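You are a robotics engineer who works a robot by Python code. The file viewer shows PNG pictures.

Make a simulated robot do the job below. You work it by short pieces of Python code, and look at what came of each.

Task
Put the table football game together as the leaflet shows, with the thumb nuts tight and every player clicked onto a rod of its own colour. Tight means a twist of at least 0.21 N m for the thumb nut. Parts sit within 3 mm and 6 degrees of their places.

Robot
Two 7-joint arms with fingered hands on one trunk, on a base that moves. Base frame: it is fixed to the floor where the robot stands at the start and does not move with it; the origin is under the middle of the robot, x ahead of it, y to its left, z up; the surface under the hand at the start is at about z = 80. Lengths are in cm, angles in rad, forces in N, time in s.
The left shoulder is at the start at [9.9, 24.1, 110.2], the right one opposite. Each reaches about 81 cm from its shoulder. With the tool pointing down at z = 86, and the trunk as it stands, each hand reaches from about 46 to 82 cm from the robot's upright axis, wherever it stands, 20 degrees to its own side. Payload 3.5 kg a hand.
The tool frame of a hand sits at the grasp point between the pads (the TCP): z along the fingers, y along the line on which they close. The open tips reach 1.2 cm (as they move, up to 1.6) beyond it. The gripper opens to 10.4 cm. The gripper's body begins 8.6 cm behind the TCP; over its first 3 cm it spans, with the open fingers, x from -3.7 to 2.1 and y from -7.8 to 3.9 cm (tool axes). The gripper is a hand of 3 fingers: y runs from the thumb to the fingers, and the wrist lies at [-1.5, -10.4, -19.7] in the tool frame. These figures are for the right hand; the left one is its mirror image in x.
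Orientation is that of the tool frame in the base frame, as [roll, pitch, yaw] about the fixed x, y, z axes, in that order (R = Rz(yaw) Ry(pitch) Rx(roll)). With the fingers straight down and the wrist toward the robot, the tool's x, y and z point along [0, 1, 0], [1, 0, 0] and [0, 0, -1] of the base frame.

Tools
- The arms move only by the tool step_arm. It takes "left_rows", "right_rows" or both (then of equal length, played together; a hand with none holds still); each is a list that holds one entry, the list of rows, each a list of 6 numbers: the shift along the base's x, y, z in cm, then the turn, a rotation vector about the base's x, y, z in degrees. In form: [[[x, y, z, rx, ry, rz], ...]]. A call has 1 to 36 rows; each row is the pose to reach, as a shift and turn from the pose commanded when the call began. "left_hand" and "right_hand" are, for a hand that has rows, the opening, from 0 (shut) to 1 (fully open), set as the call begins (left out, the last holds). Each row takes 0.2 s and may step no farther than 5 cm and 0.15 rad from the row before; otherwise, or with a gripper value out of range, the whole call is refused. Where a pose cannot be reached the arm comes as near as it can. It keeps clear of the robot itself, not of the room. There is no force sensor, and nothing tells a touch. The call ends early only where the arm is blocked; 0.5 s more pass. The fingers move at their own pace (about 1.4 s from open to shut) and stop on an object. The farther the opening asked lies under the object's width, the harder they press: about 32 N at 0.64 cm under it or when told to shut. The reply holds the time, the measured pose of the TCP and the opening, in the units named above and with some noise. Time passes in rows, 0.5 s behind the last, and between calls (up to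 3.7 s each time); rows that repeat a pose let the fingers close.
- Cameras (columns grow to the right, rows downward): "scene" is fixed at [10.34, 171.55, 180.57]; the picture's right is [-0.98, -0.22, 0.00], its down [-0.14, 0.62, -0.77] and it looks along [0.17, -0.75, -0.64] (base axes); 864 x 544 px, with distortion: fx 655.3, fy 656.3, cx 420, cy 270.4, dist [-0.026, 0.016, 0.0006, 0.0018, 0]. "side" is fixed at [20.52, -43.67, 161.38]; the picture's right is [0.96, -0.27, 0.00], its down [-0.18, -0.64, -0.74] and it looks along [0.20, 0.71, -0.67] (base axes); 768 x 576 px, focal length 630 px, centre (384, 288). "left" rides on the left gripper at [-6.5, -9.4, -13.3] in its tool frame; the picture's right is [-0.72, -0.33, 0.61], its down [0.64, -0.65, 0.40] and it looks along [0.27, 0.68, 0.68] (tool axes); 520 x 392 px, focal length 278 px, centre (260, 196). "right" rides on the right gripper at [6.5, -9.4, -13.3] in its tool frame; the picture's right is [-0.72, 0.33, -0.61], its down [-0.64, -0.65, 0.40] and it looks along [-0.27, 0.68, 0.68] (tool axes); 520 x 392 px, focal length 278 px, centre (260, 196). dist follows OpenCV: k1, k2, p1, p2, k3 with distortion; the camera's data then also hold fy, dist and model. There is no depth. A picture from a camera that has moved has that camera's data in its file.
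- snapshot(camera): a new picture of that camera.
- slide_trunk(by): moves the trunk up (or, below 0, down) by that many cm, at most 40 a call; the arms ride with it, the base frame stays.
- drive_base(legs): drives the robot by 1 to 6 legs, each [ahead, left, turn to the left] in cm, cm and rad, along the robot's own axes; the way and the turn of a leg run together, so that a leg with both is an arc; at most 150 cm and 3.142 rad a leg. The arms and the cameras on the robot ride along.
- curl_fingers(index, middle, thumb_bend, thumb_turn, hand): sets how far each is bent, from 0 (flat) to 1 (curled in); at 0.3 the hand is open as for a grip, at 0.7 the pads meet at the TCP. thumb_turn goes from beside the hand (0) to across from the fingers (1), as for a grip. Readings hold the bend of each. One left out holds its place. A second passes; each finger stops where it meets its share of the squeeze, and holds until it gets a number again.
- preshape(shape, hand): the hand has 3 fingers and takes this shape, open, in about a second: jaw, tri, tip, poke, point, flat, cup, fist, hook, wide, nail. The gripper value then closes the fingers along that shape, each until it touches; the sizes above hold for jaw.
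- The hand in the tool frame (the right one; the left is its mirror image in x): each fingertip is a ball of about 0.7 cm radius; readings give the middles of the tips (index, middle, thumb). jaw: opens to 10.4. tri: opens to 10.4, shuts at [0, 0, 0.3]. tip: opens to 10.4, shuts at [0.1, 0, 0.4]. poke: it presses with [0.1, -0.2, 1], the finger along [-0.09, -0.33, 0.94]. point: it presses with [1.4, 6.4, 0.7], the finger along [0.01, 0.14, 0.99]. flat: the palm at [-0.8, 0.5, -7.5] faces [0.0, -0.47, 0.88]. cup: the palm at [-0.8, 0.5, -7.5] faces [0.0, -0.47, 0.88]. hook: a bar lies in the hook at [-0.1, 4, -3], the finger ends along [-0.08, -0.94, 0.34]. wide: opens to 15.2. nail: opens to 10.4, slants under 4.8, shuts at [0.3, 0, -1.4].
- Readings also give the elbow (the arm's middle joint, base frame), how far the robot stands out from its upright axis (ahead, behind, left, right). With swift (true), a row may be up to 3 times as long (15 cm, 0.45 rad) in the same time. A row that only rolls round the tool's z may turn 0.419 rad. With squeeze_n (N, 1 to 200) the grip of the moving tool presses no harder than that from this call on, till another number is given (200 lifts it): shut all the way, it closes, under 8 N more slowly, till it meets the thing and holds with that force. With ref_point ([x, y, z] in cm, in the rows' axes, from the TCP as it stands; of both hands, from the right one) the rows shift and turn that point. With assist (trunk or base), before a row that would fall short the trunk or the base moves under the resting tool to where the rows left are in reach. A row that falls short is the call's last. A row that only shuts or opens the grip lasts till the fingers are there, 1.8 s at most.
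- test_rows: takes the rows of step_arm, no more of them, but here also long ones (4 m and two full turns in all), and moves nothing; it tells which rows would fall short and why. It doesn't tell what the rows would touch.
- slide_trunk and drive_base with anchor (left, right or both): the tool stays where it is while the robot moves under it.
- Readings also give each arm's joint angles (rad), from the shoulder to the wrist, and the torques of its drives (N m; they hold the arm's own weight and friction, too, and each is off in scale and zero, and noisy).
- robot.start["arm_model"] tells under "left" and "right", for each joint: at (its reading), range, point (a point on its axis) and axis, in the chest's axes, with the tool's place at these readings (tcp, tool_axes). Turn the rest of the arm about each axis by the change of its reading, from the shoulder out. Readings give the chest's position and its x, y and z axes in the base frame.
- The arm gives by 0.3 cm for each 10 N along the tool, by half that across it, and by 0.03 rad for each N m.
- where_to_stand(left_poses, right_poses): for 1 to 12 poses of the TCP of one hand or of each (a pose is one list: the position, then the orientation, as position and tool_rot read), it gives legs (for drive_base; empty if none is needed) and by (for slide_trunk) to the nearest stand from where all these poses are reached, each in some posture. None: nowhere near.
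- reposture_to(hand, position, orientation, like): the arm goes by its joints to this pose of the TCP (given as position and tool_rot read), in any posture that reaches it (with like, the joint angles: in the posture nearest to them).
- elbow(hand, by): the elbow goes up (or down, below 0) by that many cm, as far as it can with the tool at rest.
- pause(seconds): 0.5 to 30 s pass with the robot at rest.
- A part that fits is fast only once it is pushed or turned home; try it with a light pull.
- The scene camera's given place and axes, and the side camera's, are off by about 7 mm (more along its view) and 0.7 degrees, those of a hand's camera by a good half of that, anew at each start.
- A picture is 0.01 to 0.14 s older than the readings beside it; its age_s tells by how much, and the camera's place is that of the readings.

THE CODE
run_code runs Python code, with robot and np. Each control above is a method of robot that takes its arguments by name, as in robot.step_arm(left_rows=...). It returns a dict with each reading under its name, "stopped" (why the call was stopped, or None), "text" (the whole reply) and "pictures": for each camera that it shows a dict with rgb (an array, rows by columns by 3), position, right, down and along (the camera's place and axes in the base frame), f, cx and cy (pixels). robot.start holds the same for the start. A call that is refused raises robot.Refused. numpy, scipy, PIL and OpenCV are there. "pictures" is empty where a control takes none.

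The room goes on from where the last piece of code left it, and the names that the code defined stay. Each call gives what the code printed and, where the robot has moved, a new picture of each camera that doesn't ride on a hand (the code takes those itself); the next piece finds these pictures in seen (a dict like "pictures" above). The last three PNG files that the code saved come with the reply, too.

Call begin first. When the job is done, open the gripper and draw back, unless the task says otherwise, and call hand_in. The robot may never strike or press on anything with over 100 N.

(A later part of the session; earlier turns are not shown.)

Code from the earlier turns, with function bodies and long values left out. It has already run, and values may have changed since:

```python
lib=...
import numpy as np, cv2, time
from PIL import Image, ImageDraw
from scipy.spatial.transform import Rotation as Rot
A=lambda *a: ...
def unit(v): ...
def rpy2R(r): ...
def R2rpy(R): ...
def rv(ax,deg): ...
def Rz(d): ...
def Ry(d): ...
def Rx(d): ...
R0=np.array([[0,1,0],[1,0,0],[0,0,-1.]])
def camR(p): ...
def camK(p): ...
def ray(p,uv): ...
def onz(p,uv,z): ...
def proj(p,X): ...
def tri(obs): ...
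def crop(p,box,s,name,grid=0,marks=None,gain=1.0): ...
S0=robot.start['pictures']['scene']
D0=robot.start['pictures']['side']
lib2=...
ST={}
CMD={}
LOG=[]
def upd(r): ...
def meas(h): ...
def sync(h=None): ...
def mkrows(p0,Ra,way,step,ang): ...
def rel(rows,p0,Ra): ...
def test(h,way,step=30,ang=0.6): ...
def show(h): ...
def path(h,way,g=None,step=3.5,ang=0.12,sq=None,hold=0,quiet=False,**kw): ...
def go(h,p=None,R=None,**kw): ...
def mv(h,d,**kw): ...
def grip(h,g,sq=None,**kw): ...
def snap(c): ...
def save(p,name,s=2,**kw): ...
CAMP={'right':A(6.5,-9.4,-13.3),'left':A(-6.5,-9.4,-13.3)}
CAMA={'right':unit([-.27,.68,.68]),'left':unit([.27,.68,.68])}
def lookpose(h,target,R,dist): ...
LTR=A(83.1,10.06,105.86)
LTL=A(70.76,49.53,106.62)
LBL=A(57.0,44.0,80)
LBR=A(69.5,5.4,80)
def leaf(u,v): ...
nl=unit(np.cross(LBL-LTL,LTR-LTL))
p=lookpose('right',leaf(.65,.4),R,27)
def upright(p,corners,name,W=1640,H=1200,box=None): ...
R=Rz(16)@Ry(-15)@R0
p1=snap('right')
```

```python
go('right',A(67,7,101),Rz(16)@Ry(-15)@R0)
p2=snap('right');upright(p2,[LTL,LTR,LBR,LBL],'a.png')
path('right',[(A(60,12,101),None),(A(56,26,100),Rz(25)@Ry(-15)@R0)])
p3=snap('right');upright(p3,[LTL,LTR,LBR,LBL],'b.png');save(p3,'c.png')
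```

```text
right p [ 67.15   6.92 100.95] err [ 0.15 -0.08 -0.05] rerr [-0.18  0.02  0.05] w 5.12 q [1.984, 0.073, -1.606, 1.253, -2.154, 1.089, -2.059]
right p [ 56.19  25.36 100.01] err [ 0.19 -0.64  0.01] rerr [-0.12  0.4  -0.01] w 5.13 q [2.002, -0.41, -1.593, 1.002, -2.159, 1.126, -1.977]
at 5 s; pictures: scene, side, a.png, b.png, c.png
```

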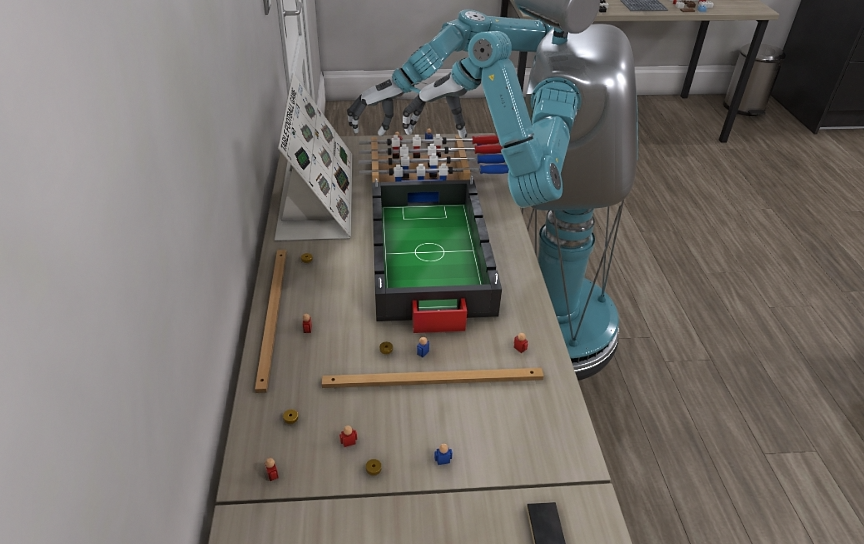

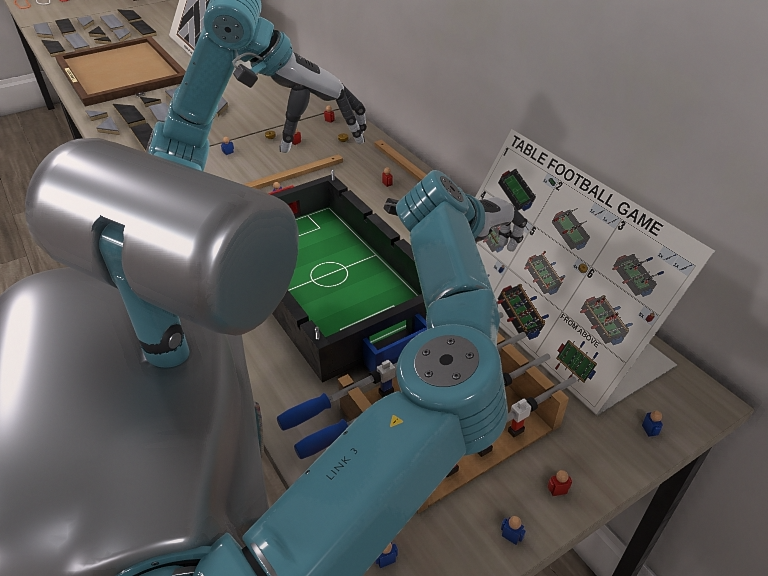

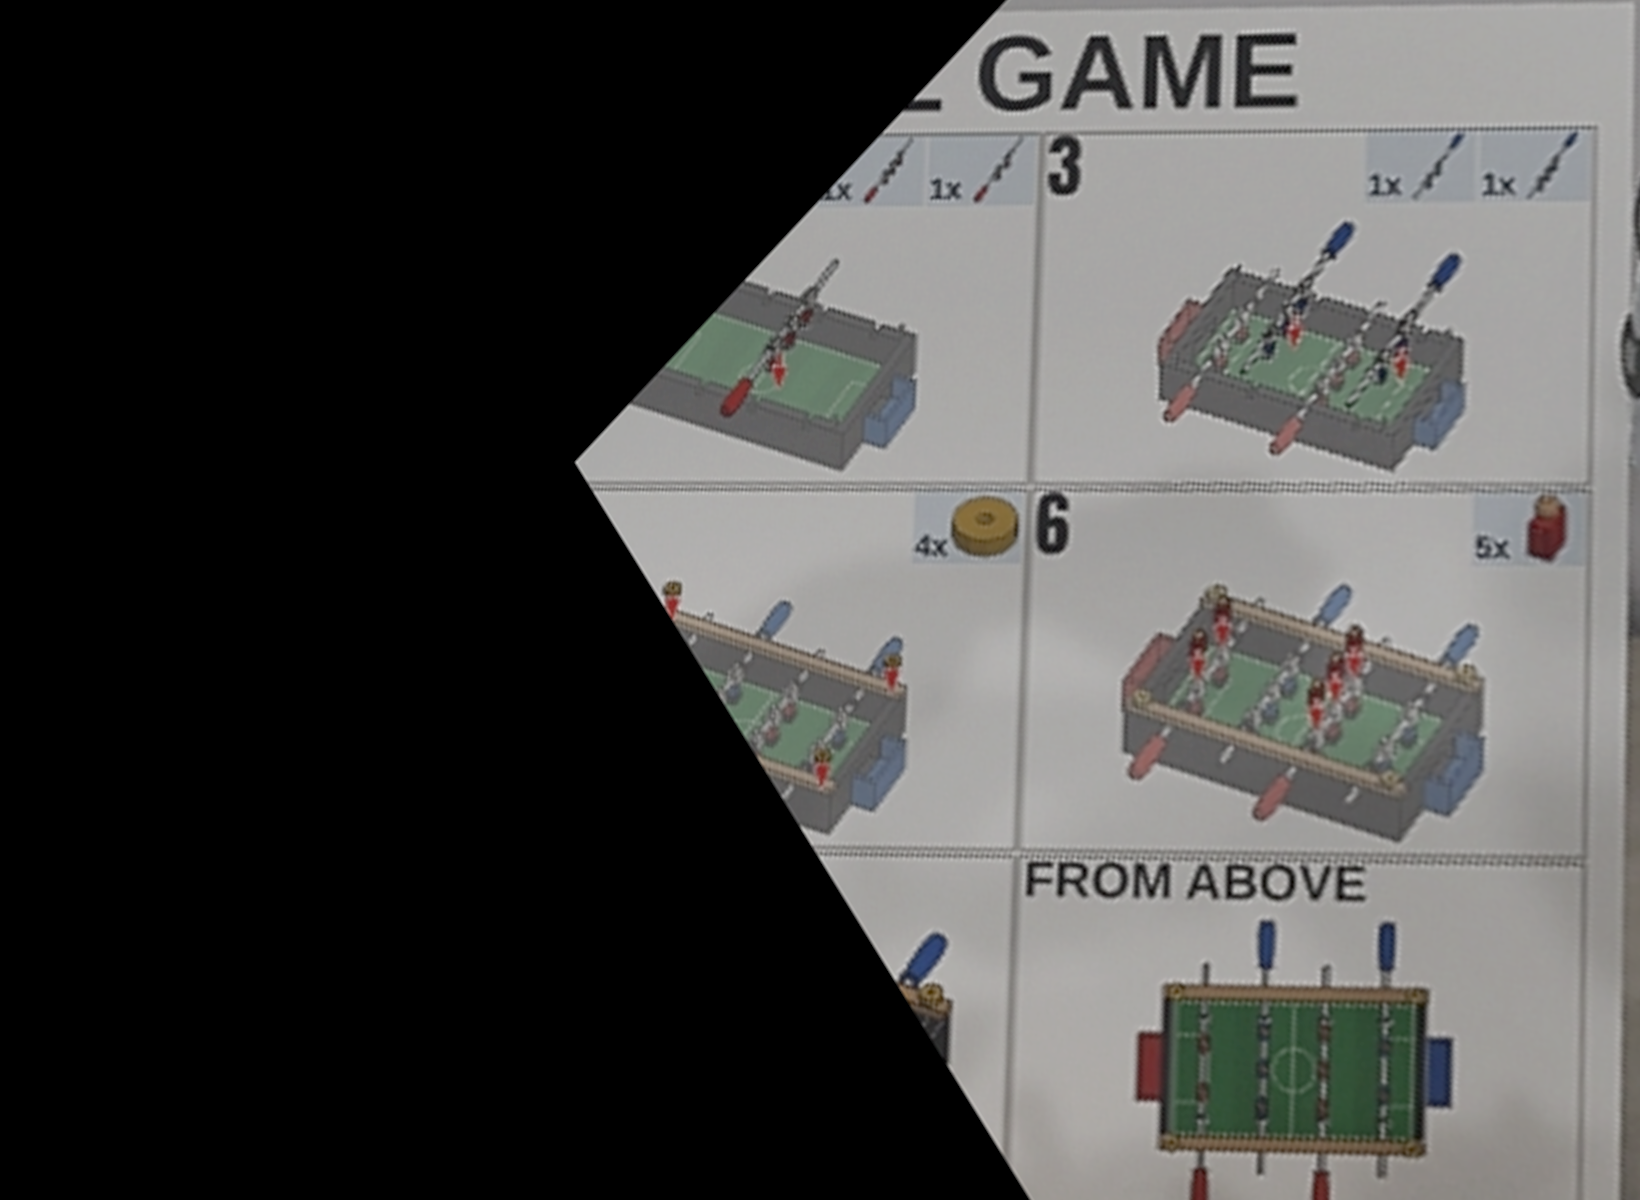

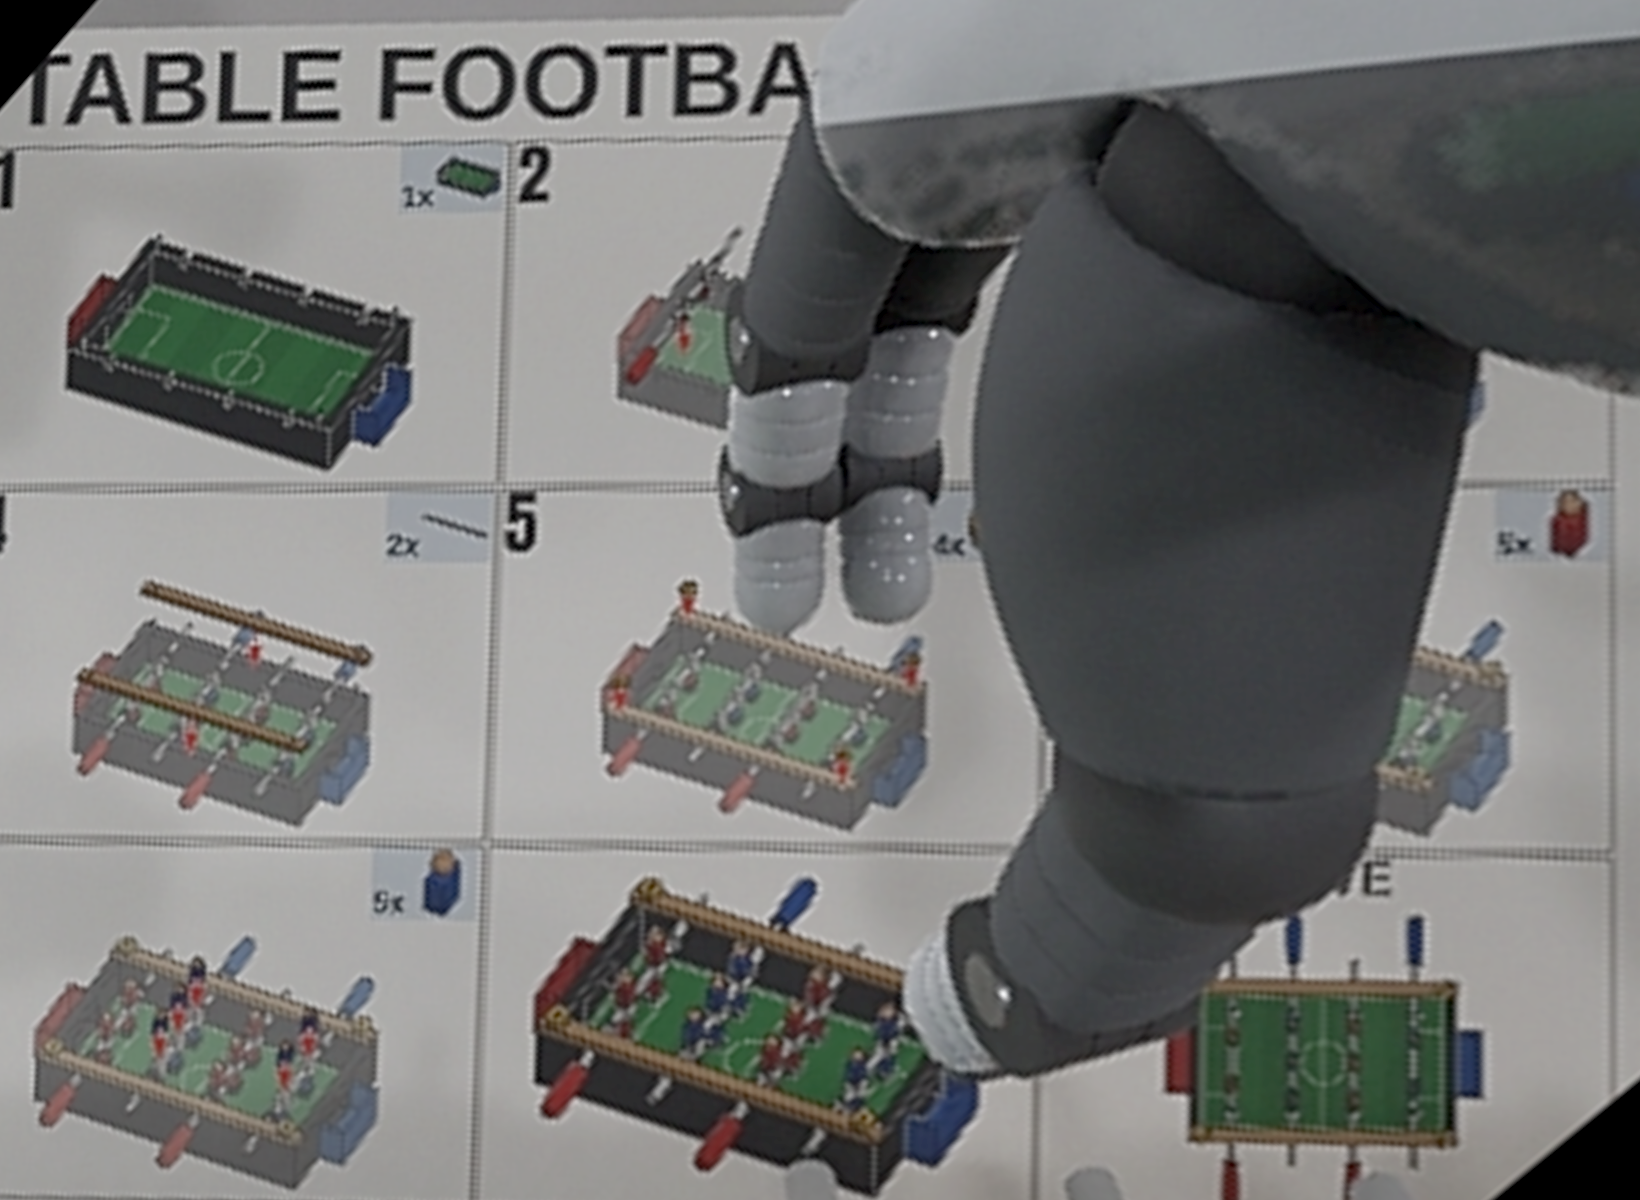

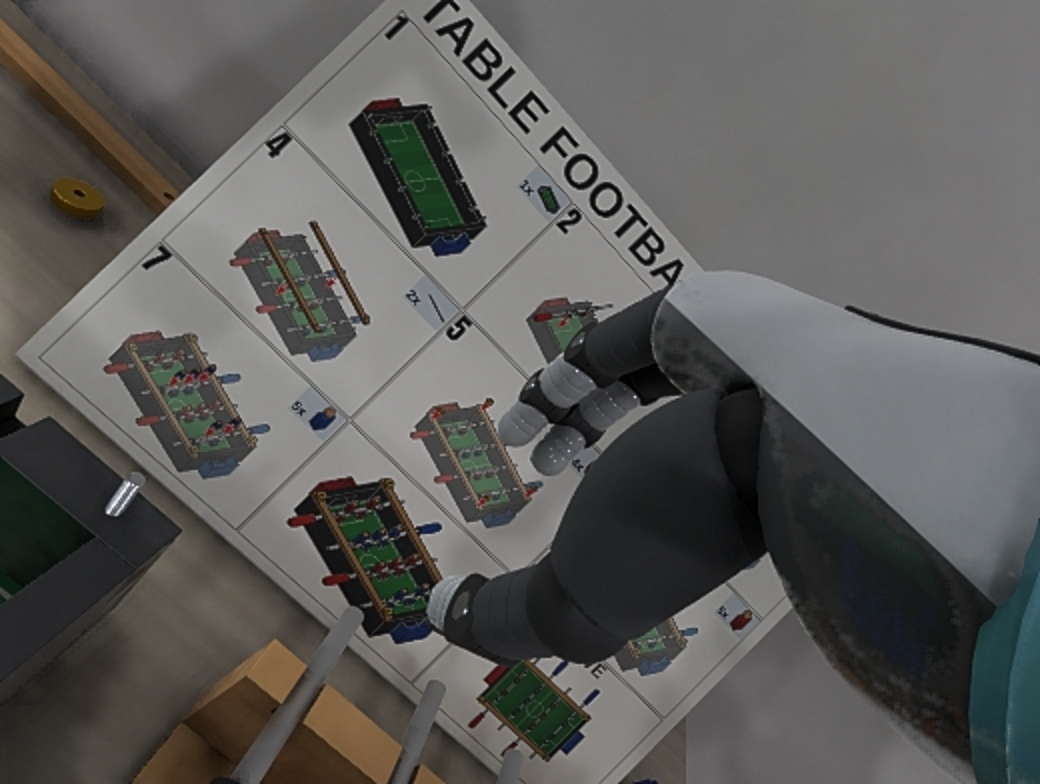

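```python
t=time.time()
go('right',A(50,15,106),Rz(16)@R0,g=1)
print('move wall',time.time()-t);t=time.time()
P=[];Q=[];C=[];J=[]
for i in range(6):
    p=snap('right');P.append(ST['right_position']);Q.append(ST['right_tool_rot']);C.append(np.r_[p['position'],p['along']]);J.append(ST['robot x, y, heading'])
print('snap wall',(time.time()-t)/6,ST['time'])
print(np.array(P));print(np.array(Q).tolist());print(np.array(C).tolist());print(J)
print(LOG[-1])
pp,RR=meas('right')
print(RR.T@(p['position']-pp), (camR(p)@RR).round(4).tolist())
save(p,'a.png')
```

```text
right p [ 50.03  14.51 106.27] err [ 0.03 -0.49  0.27] rerr [0.03 0.1  0.11] w 9.64 q [2.22, -0.129, -1.511, 1.37, -1.766, 1.447, -1.88]
move wall 1.961440086364746
snap wall 1.024223764737447 6.5
[[ 50.03  14.51 106.27]
 [ 50.03  14.51 106.27]
 [ 50.03  14.51 106.27]
 [ 50.03  14.51 106.27]
 [ 50.03  14.51 106.27]
 [ 50.03  14.51 106.27]]
[[-3.14, -0.001, 1.852], [-3.14, -0.001, 1.852], [-3.14, -0.001, 1.852], [-3.14, -0.001, 1.852], [-3.14, -0.001, 1.852], [-3.14, -0.001, 1.852]]
[[39.25, 18.22, 119.52, 0.7307, -0.07, -0.6792], [39.11, 18.12, 119.49, 0.7287, -0.07, -0.6812], [39.08, 18.12, 119.5, 0.7288, -0.0702, -0.6811], [39.25, 18.2, 119.52, 0.7302, -0.0713, -0.6795], [39.28, 18.2, 119.51, 0.7301, -0.0713, -0.6796], [39.29, 18.21, 119.51, 0.73, -0.0713, -0.6797]]
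[[0.27, 0.18, -0.003], [0.27, 0.18, -0.003], [0.27, 0.18, -0.003], [0.27, 0.18, -0.003], [0.27, 0.18, -0.003], [0.27, 0.18, -0.003]]
time: 6.5
left_position: [34.47, 44.97, 112.41]
left_tool_rot: [3.14, 0.0, 1.57]
left_gripper_width: 10.38
left_shape: jaw
left_bend: [0.3, 0.3, 0.3, 0.97]
left_fingertips: [[-0.56, 5.74, 0.22], [1.14, 5.89, 0.43], [-0.03, -5.91, 0.21]]
left_joint angles: [0.291, 1.428, 0.993, 2.075, 1.665, -1.986, 0.421]
left_joint torques: [2.38, 9.7, 3.07, -0.86, -0.26, 0.53, 0.12]
left_elbow: [11.52, 54.3, 108.46]
right_position: [50.03, 14.51, 106.27]
right_tool_rot: [-3.14, -0.001, 1.852]
right_gripper_width: 9.64
right_shape: jaw
right_bend: [0.31, 0.3, 0.34, 0.97]
right_fingertips: [[0.67, 5.85, 0.21], [-1.07, 5.89, 0.51], [-0.03, -6.02, 0.14]]
right_joint angles: [2.22, -0.129, -1.511, 1.37, -1.766, 1.447, -1.88]
right_joint torques: [15.92, 4.16, 5.08, -2.16, -0.18, -0.19, 0.05]
right_elbow: [36.8, -17.24, 122.46]
right joints allow a turn about the tool's z of: [0.698, -0.873]
trunk travel left (down, up): [-20.0, 55.4]
robot x, y, heading: [0.27, 0.18, -0.003]
stands out: [57.8, 24.0, 60.6, 30.0]
chest position: [7.91, 0.06, 110.6]
chest axes: [[0.9753, 0.0001, -0.2208], [-0.0001, 1.0, 0.0], [0.2208, 0.0, 0.9753]]
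[  6.55  -9.31 -13.22] [[-0.7176, 0.3259, -0.6154], [-0.6412, -0.6541, 0.4013], [-0.2718, 0.6826, 0.6783]]
at 7 s; pictures: scene, side, a.png
```

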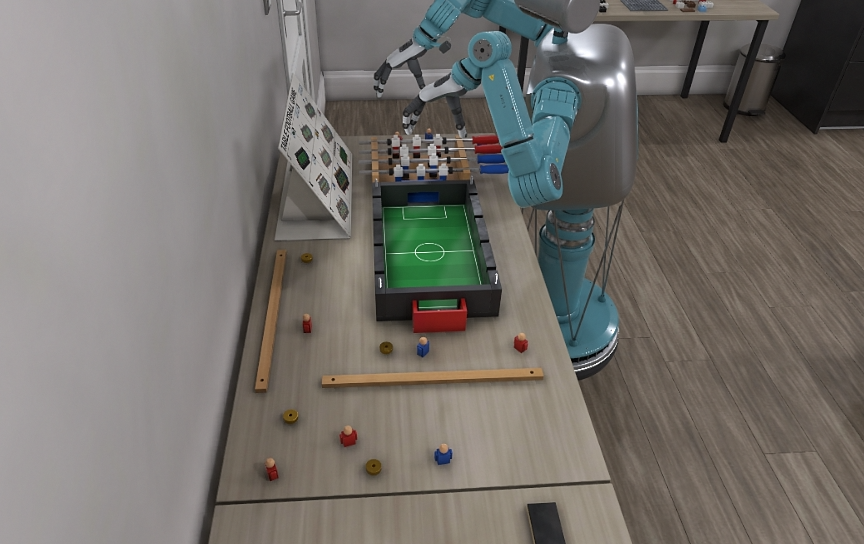

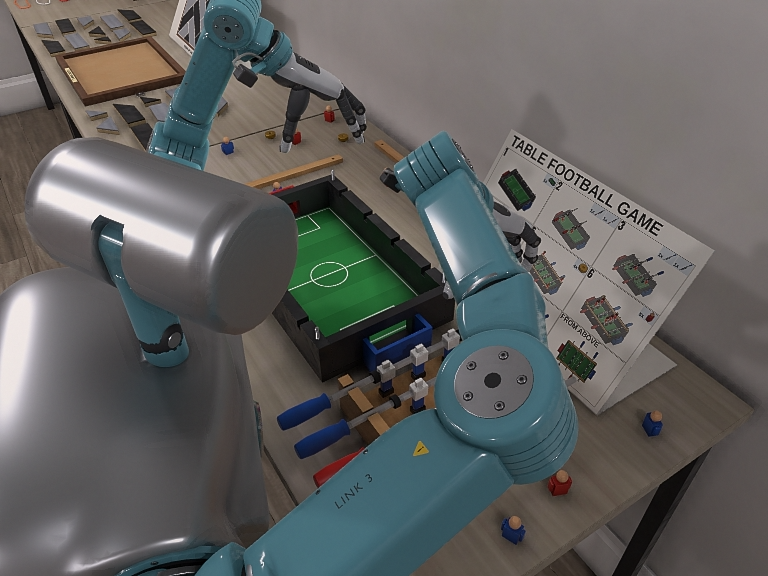

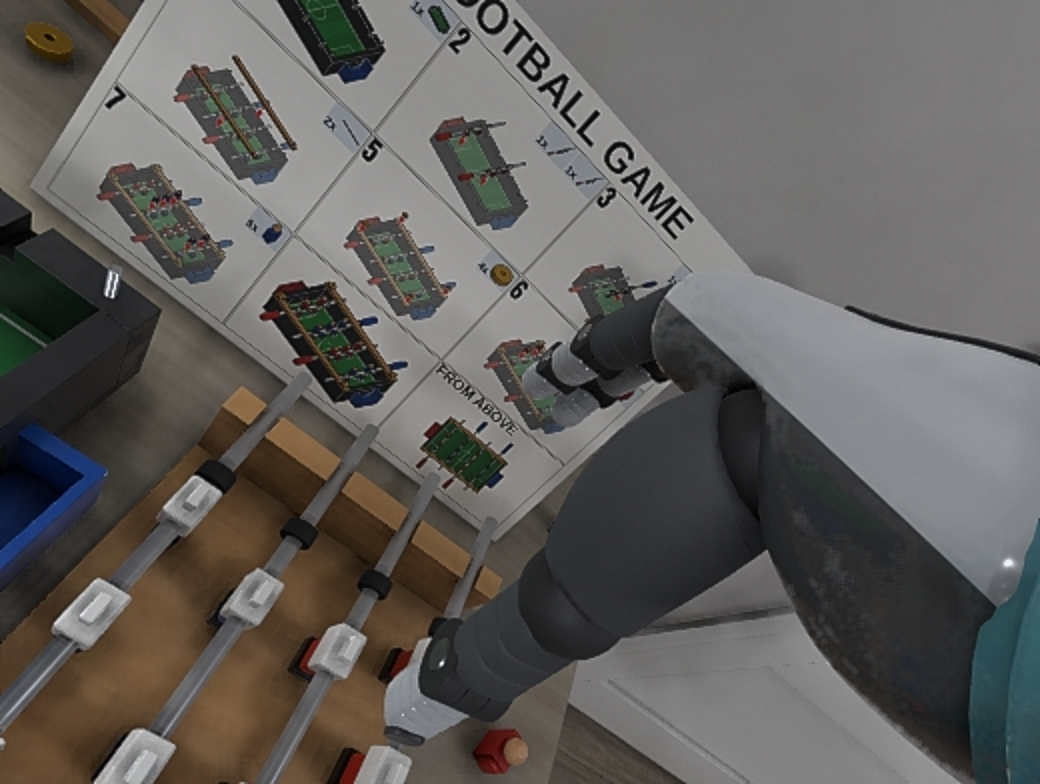

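```python
r=robot.snapshot(camera='right');print(r.keys(),r['text'])
ps=[]
for i in range(6):
    r=upd(robot.pause(seconds=0.5))
    p=snap('right');ps.append(p)
    pp,RR=meas('right')
    print(ST['time'],pp,ST['right_tool_rot'],p['position'],p['along'].tolist(),RR.T@(p['position']-pp),ST['robot x, y, heading'],ST['chest position'])
g0=cv2.cvtColor(ps[0]['rgb'],cv2.COLOR_RGB2GRAY).astype(np.float32)[20:180,60:300]
X=leaf(.5,.5)
for p in ps:
    g=cv2.cvtColor(p['rgb'],cv2.COLOR_RGB2GRAY).astype(np.float32)[20:180,60:300]
    print(A(cv2.phaseCorrelate(g0,g)[0]),proj(p,X)-proj(ps[0],X))
```

```text
dict_keys(['stopped', 'text', 'taken', 'pictures']) taken
9.8 [ 50.1   14.42 106.04] [-3.138, 0.001, 1.852] [ 39.28  18.21 119.51] [0.7302, -0.0712, -0.6796] [  6.63  -9.39 -13.44] [0.27, 0.18, -0.003] [7.95, -0.12, 110.5]
10.6 [ 50.1   14.42 106.04] [-3.138, 0.001, 1.852] [ 39.28  18.21 119.51] [0.7302, -0.0712, -0.6796] [  6.63  -9.39 -13.44] [0.27, 0.18, -0.003] [7.95, -0.12, 110.5]
11.5 [ 50.1   14.42 106.04] [-3.138, 0.001, 1.852] [ 39.28  18.21 119.51] [0.7302, -0.0712, -0.6796] [  6.63  -9.39 -13.44] [0.27, 0.18, -0.003] [7.95, -0.12, 110.5]
12.2 [ 50.1   14.42 106.04] [-3.138, 0.001, 1.852] [ 39.28  18.21 119.51] [0.7302, -0.0712, -0.6796] [  6.63  -9.39 -13.44] [0.27, 0.18, -0.003] [7.95, -0.12, 110.5]
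12.9 [ 50.1   14.42 106.04] [-3.138, 0.001, 1.852] [ 39.28  18.21 119.51] [0.7302, -0.0712, -0.6796] [  6.63  -9.39 -13.44] [0.27, 0.18, -0.003] [7.95, -0.12, 110.5]
13.6 [ 50.1   14.42 106.04] [-3.138, 0.001, 1.852] [ 39.28  18.21 119.51] [0.7302, -0.0712, -0.6796] [  6.63  -9.39 -13.44] [0.27, 0.18, -0.003] [7.95, -0.12, 110.5]
[0. 0.] [0. 0.]
[-0.02  0.  ] [0. 0.]
[ 0. -0.] [0. 0.]
[ 0.01 -0.  ] [0. 0.]
[ 0.   -0.01] [0. 0.]
[0. 0.] [0. 0.]
at 14 s; pictures: scene, side
```

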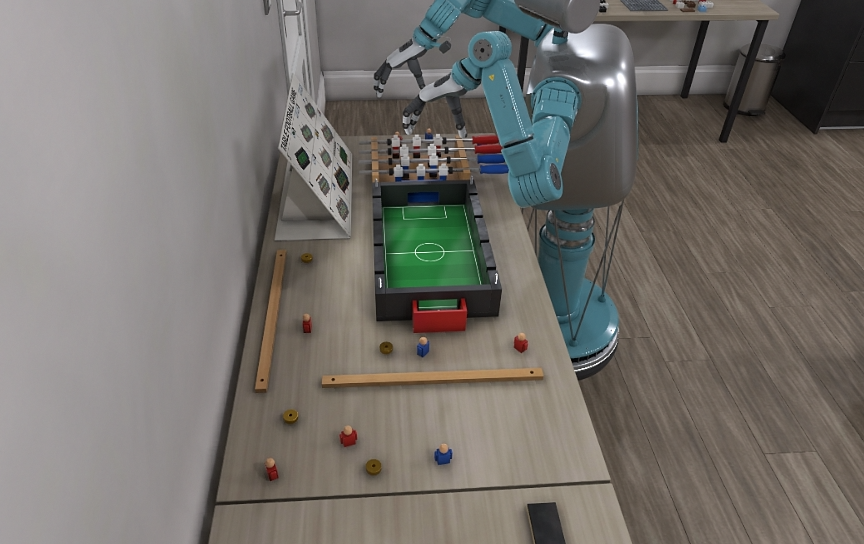

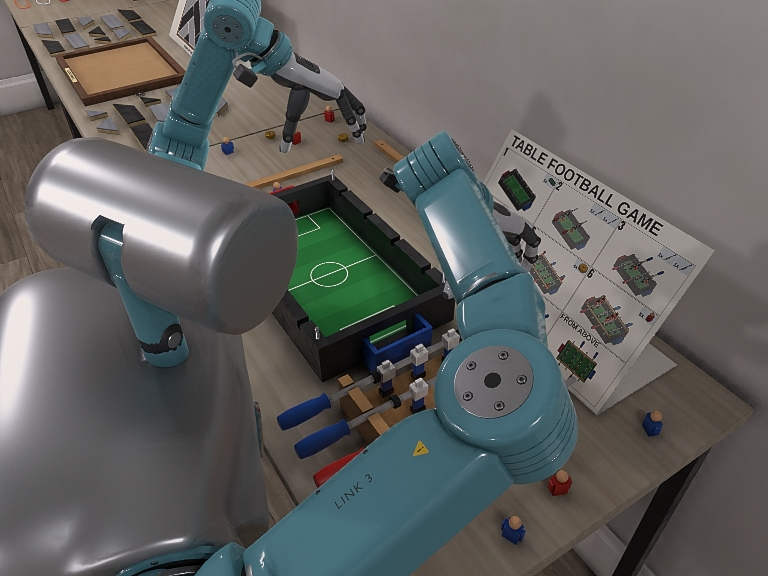

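```python
TH=16.8
def T2B(u,v=None,z=None):
    q=np.array(u,float) if v is None else A(u,v,z)
    return q@Rz(TH).T
def B2T(p): return np.array(p,float)@Rz(TH)
def TR(yaw,tilt=0): return Rz(TH+yaw)@Ry(-tilt)@R0
def base():
    x,y,h=ST['robot x, y, heading']; return B2T(A(x,y,0))[:2],np.degrees(h)-TH
def drive(u,v,hd=0,**kw):
    x,y,h=ST['robot x, y, heading']
    d=Rz(-np.degrees(h))@(T2B(u,v,0)-A(x,y,0)); dh=np.radians(hd+TH)-h
    legs=[]
    if np.linalg.norm(d)>0.5: legs.append([float(d[0]),float(d[1]),0.])
    if abs(dh)>0.01: legs.append([0.,0.,float(dh)])
    r=upd(robot.drive_base(legs=legs,**kw)); LOG.append(r['text']); sync()
    print('base',base(),r['stopped']); return r
def trunk(by,**kw):
    r=upd(robot.slide_trunk(by=by,**kw)); LOG.append(r['text']); sync()
    print('chest',ST['chest position'],ST['chest axes'],ST['trunk travel left (down, up)'],r['stopped'])
drive(-10,10,0)
trunk(10);trunk(10)
print(LOG[-1])
```

```text
base (array([-10.45,   9.34]), np.float64(0.2741422948985317)) None
chest [-8.19, 7.62, 120.32] [[0.9492, 0.2868, -0.1293], [-0.2893, 0.9573, -0.0001], [0.1237, 0.0375, 0.9916]] [-30.0, 45.4] None
chest [-10.59, 6.99, 130.41] [[0.9554, 0.2887, -0.0626], [-0.2893, 0.9572, -0.0001], [0.0599, 0.0182, 0.998]] [-40.0, 35.4] None
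time: 21.9
left_position: [7.55, 59.53, 132.28]
left_tool_rot: [3.139, -0.001, 1.864]
left_gripper_width: 10.38
left_shape: jaw
left_bend: [0.3, 0.3, 0.3, 0.97]
left_fingertips: [[-0.56, 5.74, 0.22], [1.14, 5.89, 0.43], [-0.03, -5.91, 0.21]]
left_joint angles: [0.611, 1.529, 0.311, 1.965, 1.614, -1.78, 0.391]
left_joint torques: [3.97, 9.19, 4.44, -1.32, -0.08, 0.57, 0.09]
left_elbow: [-21.92, 60.18, 131.36]
right_position: [31.22, 34.73, 126.05]
right_tool_rot: [-3.134, 0.003, 2.145]
right_gripper_width: 9.64
right_shape: jaw
right_bend: [0.31, 0.3, 0.34, 0.97]
right_fingertips: [[0.67, 5.85, 0.21], [-1.07, 5.89, 0.51], [-0.03, -6.02, 0.14]]
right_joint angles: [2.053, -0.182, -1.595, 1.11, -1.707, 1.337, -2.075]
right_joint torques: [18.94, 3.94, 5.19, -2.0, -0.07, -0.28, 0.07]
right_elbow: [21.59, 0.3, 142.16]
trunk travel left (down, up): [-40.0, 35.4]
robot x, y, heading: [-12.7, 5.93, 0.298]
stands out: [58.0, 24.0, 60.4, 30.2]
chest position: [-10.59, 6.99, 130.41]
chest axes: [[0.9554, 0.2887, -0.0626], [-0.2893, 0.9572, -0.0001], [0.0599, 0.0182, 0.998]]
at 22 s; pictures: scene, side
```

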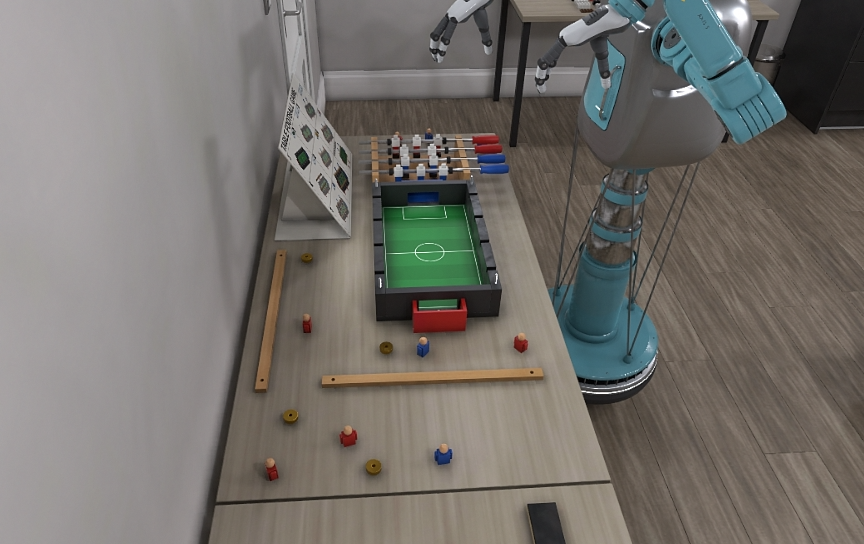

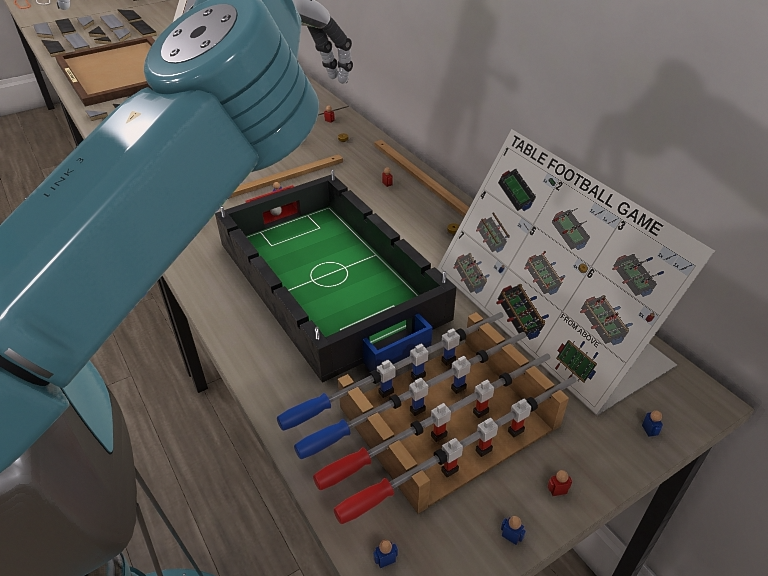

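```python
lib3=r'''
AM=robot.start['arm_model']
def rod(ax,a):
    K=np.array([[0,-ax[2],ax[1]],[ax[2],0,-ax[0]],[-ax[1],ax[0],0]]); return np.eye(3)+np.sin(a)*K+(1-np.cos(a))*K@K
KM={h:dict(at=A(m['at']),lim=A(m['range']),pt=A(m['point']),ax=np.array([unit(a) for a in m['axis']]),tcp=A(m['tcp']),R=Rot.from_matrix(A(m['tool_axes']).T).as_matrix()) for h,m in AM.items()}
def fk(h,q,jac=False):
    m=KM[h];R=np.eye(3);t=np.zeros(3);P=[];Z=[]
    for i in range(7):
        P.append(R@m['pt'][i]+t);Z.append(R@m['ax'][i])
        Ri=rod(m['ax'][i],q[i]-m['at'][i]); t=t+R@(m['pt'][i]-Ri@m['pt'][i]); R=R@Ri
    p=R@m['tcp']+t;Rt=R@m['R'];P=np.array(P);Z=np.array(Z)
    if jac: return p,Rt,np.vstack([np.cross(Z,p-P).T,Z.T*20]),P
    return p,Rt,P
def ik(h,p,R,q0,it=60,center=0.05,marg=0.03):
    q=np.array(q0,float);lim=KM[h]['lim'];mid=lim.mean(1);hw=(lim[:,1]-lim[:,0])/2
    for k in range(it):
        pc,Rc,J,P=fk(h,q,True)
        e=np.r_[p-pc,20*Rot.from_matrix(R@Rc.T).as_rotvec()]
        if np.linalg.norm(e)<0.02 and k>3: break
        s=(q-mid)/hw; w=1/(1+30*np.abs(s)**12)
        Jw=J*w; Ji=(w[:,None]*Jw.T)@np.linalg.inv(Jw@Jw.T+0.3*np.eye(6))
        dq=Ji@e
        if k<it-15: dq+=(np.eye(7)-np.linalg.pinv(J)@J)@(-center*s**7*4)
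        dq*=min(1,0.3/np.abs(dq).max()); q=np.clip(q+dq,lim[:,0]+marg,lim[:,1]-marg)
    pc,Rc,P=fk(h,q)
    return q,np.linalg.norm(np.r_[p-pc,20*Rot.from_matrix(R@Rc.T).as_rotvec()])
def chest(): return A(ST['chest position']),Rot.from_matrix(A(ST['chest axes']).T).as_matrix()
def chest_model(z):
    zs=[110.6,120.3,130.4,140.4,170]
    return A(np.interp(z,zs,[7.8,4.8,2.35,0.5,0]),0,z),Ry(np.interp(z,zs,[12.8,7.4,3.6,0.8,0]))
'''
open('lib3.py','w').write(lib3);exec(lib3)
c,Rc=chest();p,R,P=fk('right',ST['right_joint angles']);print(c+Rc@p,meas('right')[0])
def yawrange(h,zc,tgt,tilt=0,start=None):
    c,Rc=chest_model(zc);sg=1 if h=='right' else -1
    y0=start if start is not None else 40*sg
    def pose(y): return Rc.T@(tgt-c),Rc.T@Rz(y)@Ry(-tilt)@R0
    q,e=ik(h,*pose(y0),ST[h+'_joint angles'],it=150)
    if e>.1: return None
    out=[]
    for d in(-10,10):
        qq=q.copy();y=y0
        while abs(y-y0)<400:
            q2,e=ik(h,*pose(y+d),qq,it=30)
            if e>.15 or np.abs(q2-qq).max()>1.0:break
            qq=q2;y+=d
        out.append(y)
    return out
t=time.time()
for zc in(120,130,140,150):
    for y in(-40,-24,-8):
        print(zc,y,[yawrange('right',zc,A(x,y,90)) for x in(32,40,48,56)])
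print(time.time()-t)
```

```text
[ 31.04  34.69 126.  ] [ 31.22  34.73 126.05]
120 -40 [[0, 100], [-360, 100], None, None]
120 -24 [None, [-300, 50], [-300, 40], None]
120 -8 [None, [-280, 70], [-320, 60], [-100, 50]]
130 -40 [[30, 100], None, None, None]
130 -24 [[20, 60], [10, 50], [-340, 40], None]
130 -8 [[40, 90], [-320, 70], [-120, 60], [-80, 40]]
140 -40 [[-10, 50], [-10, 50], [-120, 60], None]
140 -24 [[20, 70], [20, 60], [-110, 60], [-70, 50]]
140 -8 [None, [40, 80], [-80, 60], None]
150 -40 [[-10, 100], [-10, 50], None, None]
150 -24 [[30, 90], [20, 80], [10, 50], None]
150 -8 [None, [40, 80], [30, 60], None]
3.581840991973877
at 22 s; pictures: none, as the robot has not moved
```

```python
CAMR={'right':np.array([[-0.7204,0.3253,-0.6126],[-0.6389,-0.655,0.4036],[-0.27,0.6821,0.6797]])}
# nominal mounts from the start data
for h in('left','right'):
    pass
def lookpix(h,target,R,dist,uv=None):
    if uv is None: uv=(190,190) if h=='right' else (330,190)
    M=np.array([[-0.7204,0.3253,-0.6126],[-0.6389,-0.655,0.4036],[-0.27,0.6821,0.6797]])
    if h=='left': M=M*A(-1,1,1); M[0]*=-1
    d=unit(M.T@A((uv[0]-260)/277.7,(uv[1]-196)/277.7,1))
    return np.array(target,float)-R@d*dist-R@CAMP[h]
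trunk(-8)
PC=A(35.55,48.12,81.5)
views=[]
for yaw,tilt,dist in[(0,0,42),(0,-20,36),(30,-20,36),(60,-10,40),(90,-10,38),(30,0,45),(-30,-20,36),(-50,0,42)]:
    R=TR(yaw,tilt);p=lookpix('left',PC,R,dist);views.append((p,R));print(yaw,tilt,B2T(p))
print(test('left',views))
```

```text
chest [-8.8, 7.41, 122.47] [[0.9512, 0.2875, -0.1122], [-0.2893, 0.9572, 0.0001], [0.1075, 0.0323, 0.9937]] [-32.0, 43.4] None
0 0 [ 32.33  39.25 101.81]
0 -20 [ 41.93  39.69 100.19]
30 -20 [ 40.79  36.16 100.19]
60 -10 [ 39.34  28.11 102.42]
90 -10 [ 44.19  25.74 100.64]
30 0 [ 31.25  29.9  104.21]
-30 -20 [ 44.69  42.17 100.19]
-50 0 [ 40.56  49.97 101.81]
left hand would fall short: row 4, 5, 6, 7 (row 4: the arm would meet the other arm; short by 3.8 cm and 0.244 rad; another posture of the arm reaches the last pose; with assist the robot looks for a place from which the rows are in reach)
left fingertips at the last pose, as now bent (base frame): [[29.0, 55.9, 101.5], [30.1, 57.3, 101.4], [19.6, 62.8, 101.6]]
at 26 s; pictures: scene, side
```

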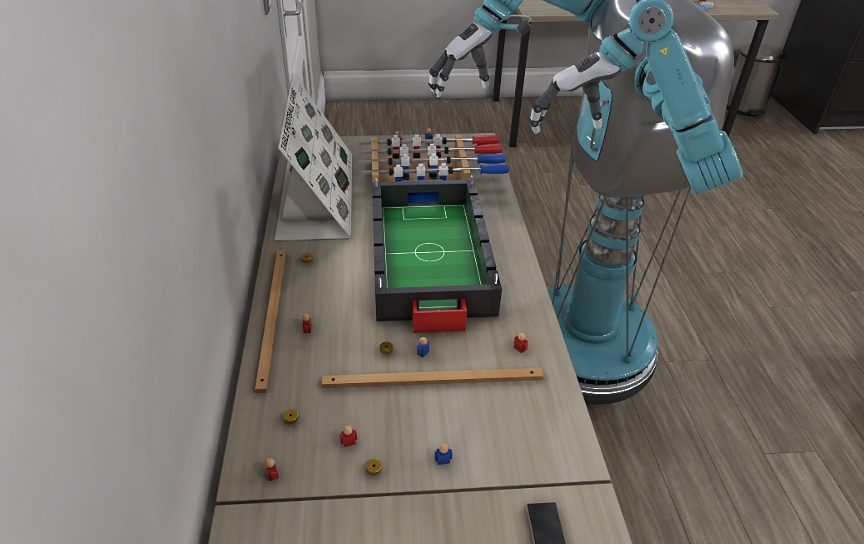

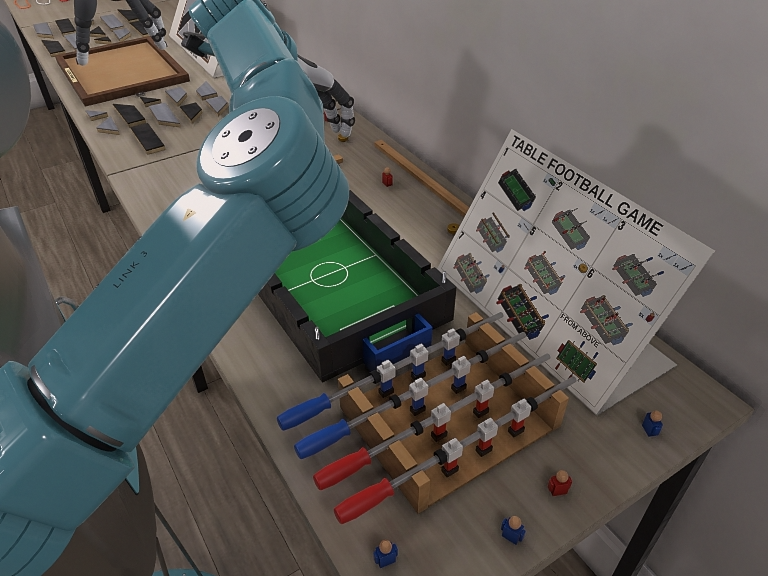

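```python
go('right',T2B(35,-18,115),TR(0))
print(test('left',views))
def settle(t=1.0):
    return upd(robot.pause(seconds=t))
VL=[]
for p,R in views:
    r=go('left',p,R); settle(1.5); VL.append(snap('left'))
    if r['stopped']: break
def sheet(ps,name,cols=3):
    H,W=ps[0]['rgb'].shape[:2];n=len(ps);im=np.zeros((H*((n+cols-1)//cols),W*cols,3),np.uint8)
    for i,p in enumerate(ps): im[i//cols*H:i//cols*H+H,i%cols*W:i%cols*W+W]=p['rgb']
    Image.fromarray(im).save(name)
sheet(VL,'a.png')
```

```text
right p [ 38.79  -7.09 114.75] err [ 0.08  0.03 -0.25] rerr [ 0.07 -0.43 -0.  ] w 9.64 q [2.164, 1.192, -1.658, 2.19, -1.766, 1.41, -2.126]
every row is in reach
left fingertips at the last pose, as now bent (base frame): [[29.0, 55.9, 101.5], [30.1, 57.3, 101.4], [19.6, 62.8, 101.6]]
left p [ 19.72  47.05 101.72] err [ 0.11  0.13 -0.09] rerr [-0.24  0.2   0.11] w 10.4 q [0.583, 1.079, -0.335, 2.365, 0.873, -1.59, 0.833]
left p [ 28.83  50.03 100.17] err [ 0.16 -0.08 -0.02] rerr [-0.34  0.53 -0.  ] w 10.4 q [1.056, 0.716, -0.611, 1.621, 0.927, -1.805, 0.499]
left p [ 28.79  46.45 100.16] err [ 0.19  0.04 -0.03] rerr [-0.19  0.18  0.19] w 10.4 q [1.185, 0.747, -0.864, 1.731, 0.951, -1.869, 1.218]
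left p [ 29.86  38.35 102.45] err [0.32 0.07 0.03] rerr [-0.38  0.15 -0.01] w 10.4 q [1.536, 0.569, -1.339, 1.796, 1.087, -2.018, 2.128]
left p [ 35.24  37.54 100.65] err [0.38 0.13 0.01] rerr [-0.56  0.07 -0.03] w 10.4 q [1.691, 0.326, -1.593, 1.312, 1.318, -1.937, 2.51]
left p [ 21.38  37.57 104.11] err [ 0.1  -0.09 -0.1 ] rerr [ 0.01  0.15 -0.15] w 10.4 q [2.03, 0.791, -1.861, 2.381, 1.147, -1.689, 2.087]
left p [ 30.58  53.29 100.42] err [-0.01  0.    0.23] rerr [0.06 0.49 0.03] w 10.4 q [1.852, 0.873, -1.84, 1.368, 1.723, -1.169, -0.054]
left p [ 24.56  59.54 101.91] err [ 0.17 -0.02  0.1 ] rerr [ 0.33  0.3  -0.08] w 10.4 q [1.73, 1.271, -1.653, 1.482, 2.025, -1.049, -0.792]
at 59 s; pictures: scene, side, a.png
```

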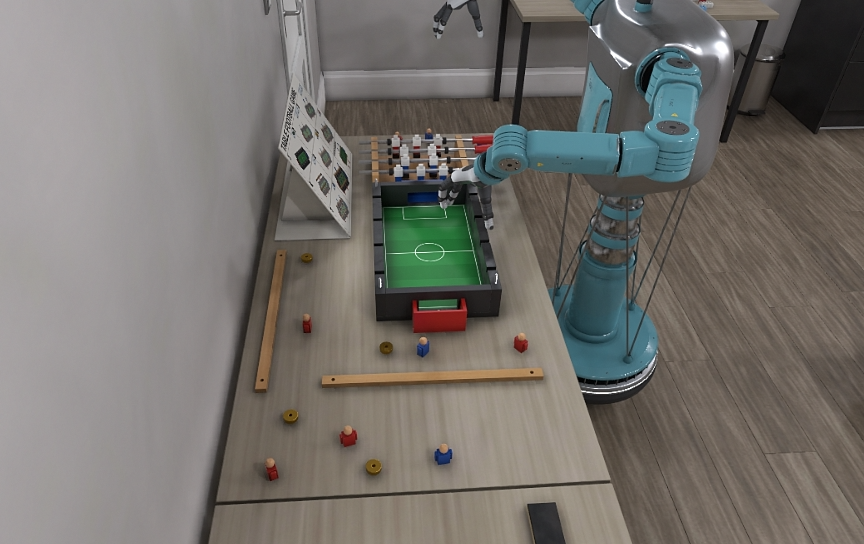

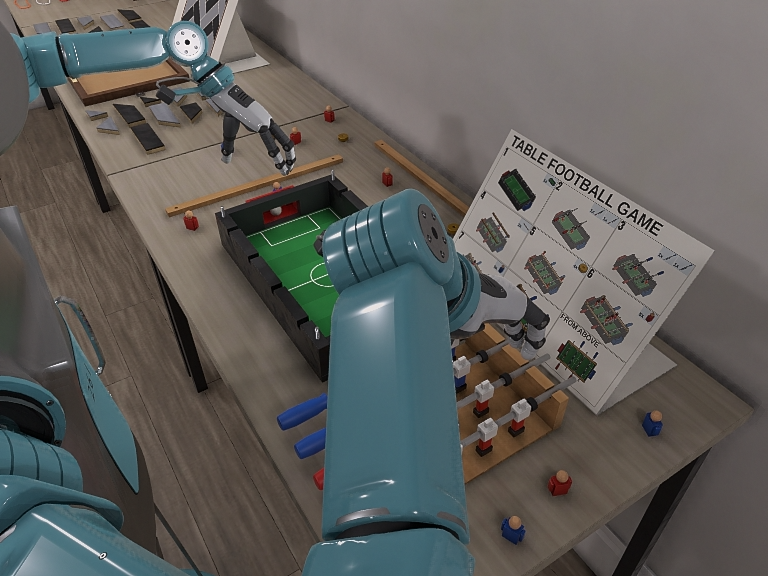

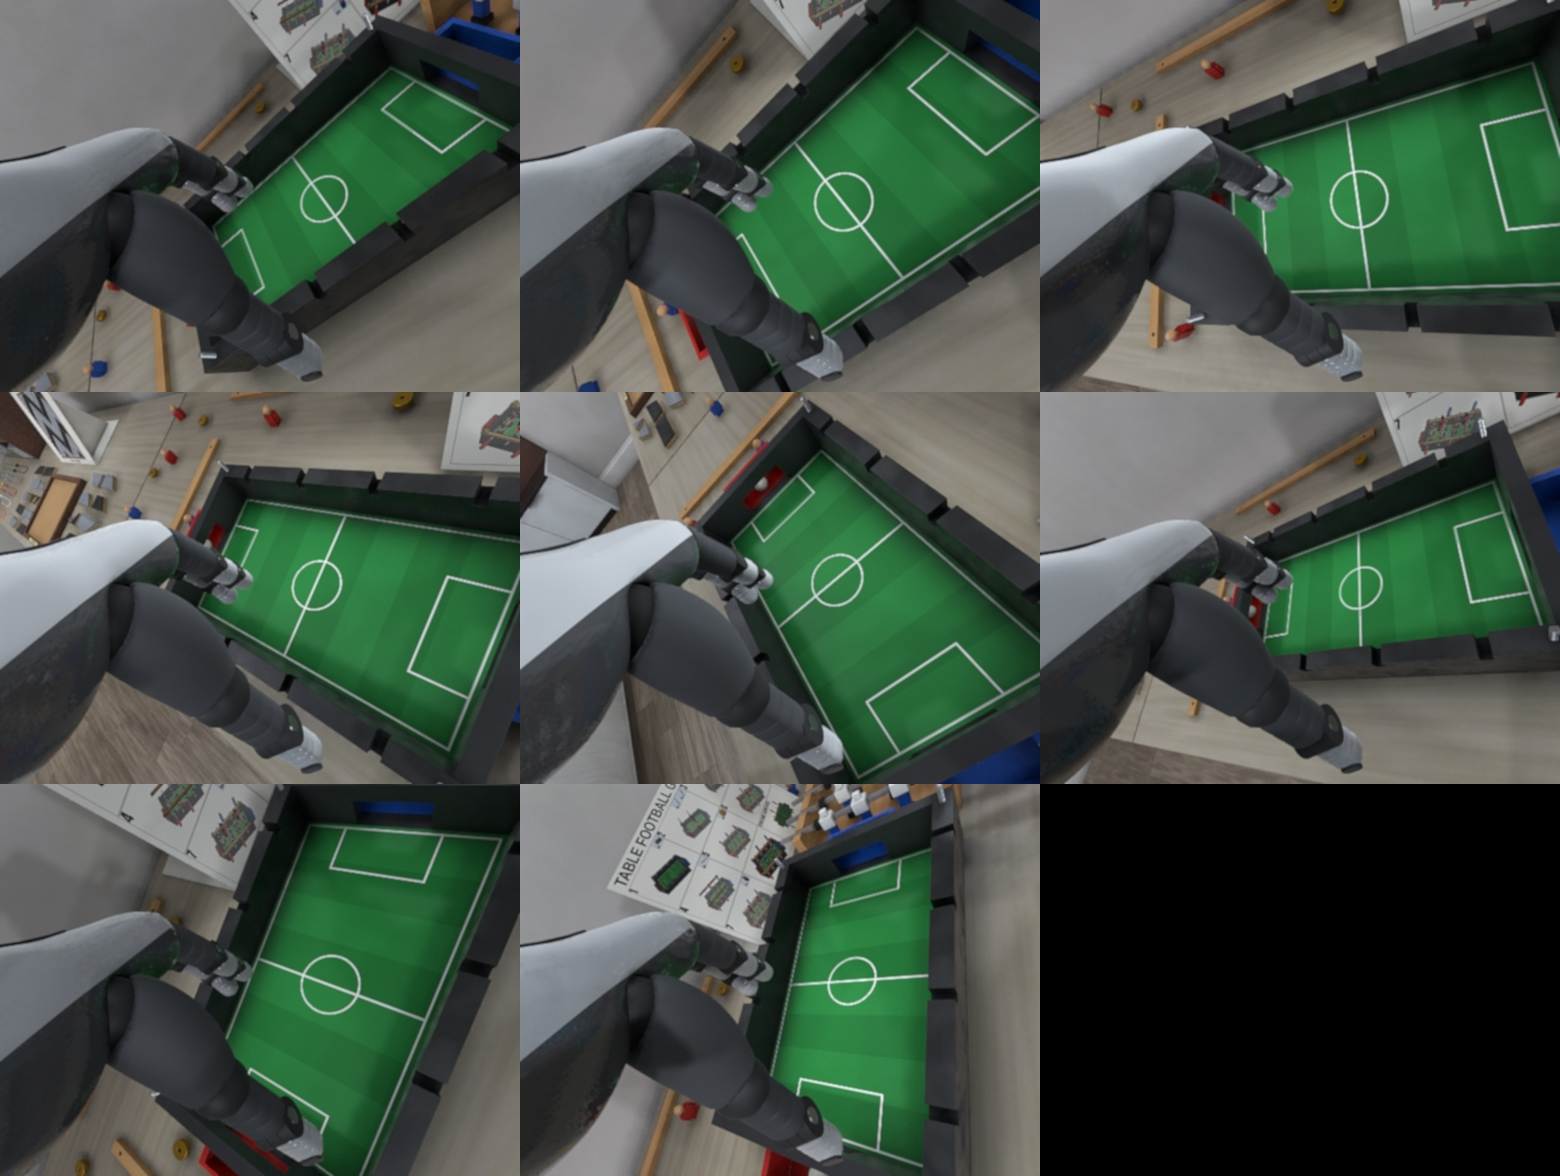

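```python
def park(h,fwd=42,side=32,z=112,**kw):
    (u,v),hd=base(); sg=1 if h=='left' else -1
    d=Rz(hd)@A(fwd,side*sg,0)
    p=T2B(u+d[0],v+d[1],z); p0=CMD[h][0]
    return path(h,[(A(p0[0],p0[1],max(p0[2],min(z,p0[2]+12))),None),(p,TR(hd))],**kw)
park('left')
drive(-10,58)
viewsR=[]
for yaw,tilt,dist in[(0,0,42),(0,-20,36),(-30,-20,36),(-60,-10,40),(-90,-10,38),(-30,0,45),(30,-20,36),(50,0,42)]:
    R=TR(yaw,tilt);p=lookpix('right',PC,R,dist);viewsR.append((p,R));print(yaw,tilt,B2T(p))
print(test('right',viewsR))
```

```text
left p [ 18.25  48.99 112.07] err [0.2  0.14 0.07] rerr [-0.39  0.1  -0.05] w 10.4 q [2.012, 1.415, -1.553, 2.311, 1.337, -1.389, 0.923]
base (array([-9.51, 58.8 ]), np.float64(-0.2988155002322941)) None
0 0 [ 32.33  32.33 101.81]
0 -20 [ 41.93  31.89 100.19]
-30 -20 [ 40.79  35.42 100.19]
-60 -10 [ 39.34  43.47 102.42]
-90 -10 [ 44.19  45.85 100.64]
-30 0 [ 31.25  41.68 104.21]
30 -20 [ 44.69  29.41 100.19]
50 0 [ 40.56  21.61 101.81]
right hand would fall short: row 9, 10 (row 9: joint 7 at its end (1 is at the shoulder); short by 0.6 cm and 0.035 rad; another posture of the arm reaches the last pose; with assist the robot looks for a place from which the rows are in reach)
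right fingertips at the last pose, as now bent (base frame): [[34.3, 37.8, 101.5], [35.9, 37.3, 101.4], [30.2, 26.8, 101.7]]
at 68 s; pictures: scene, side
```

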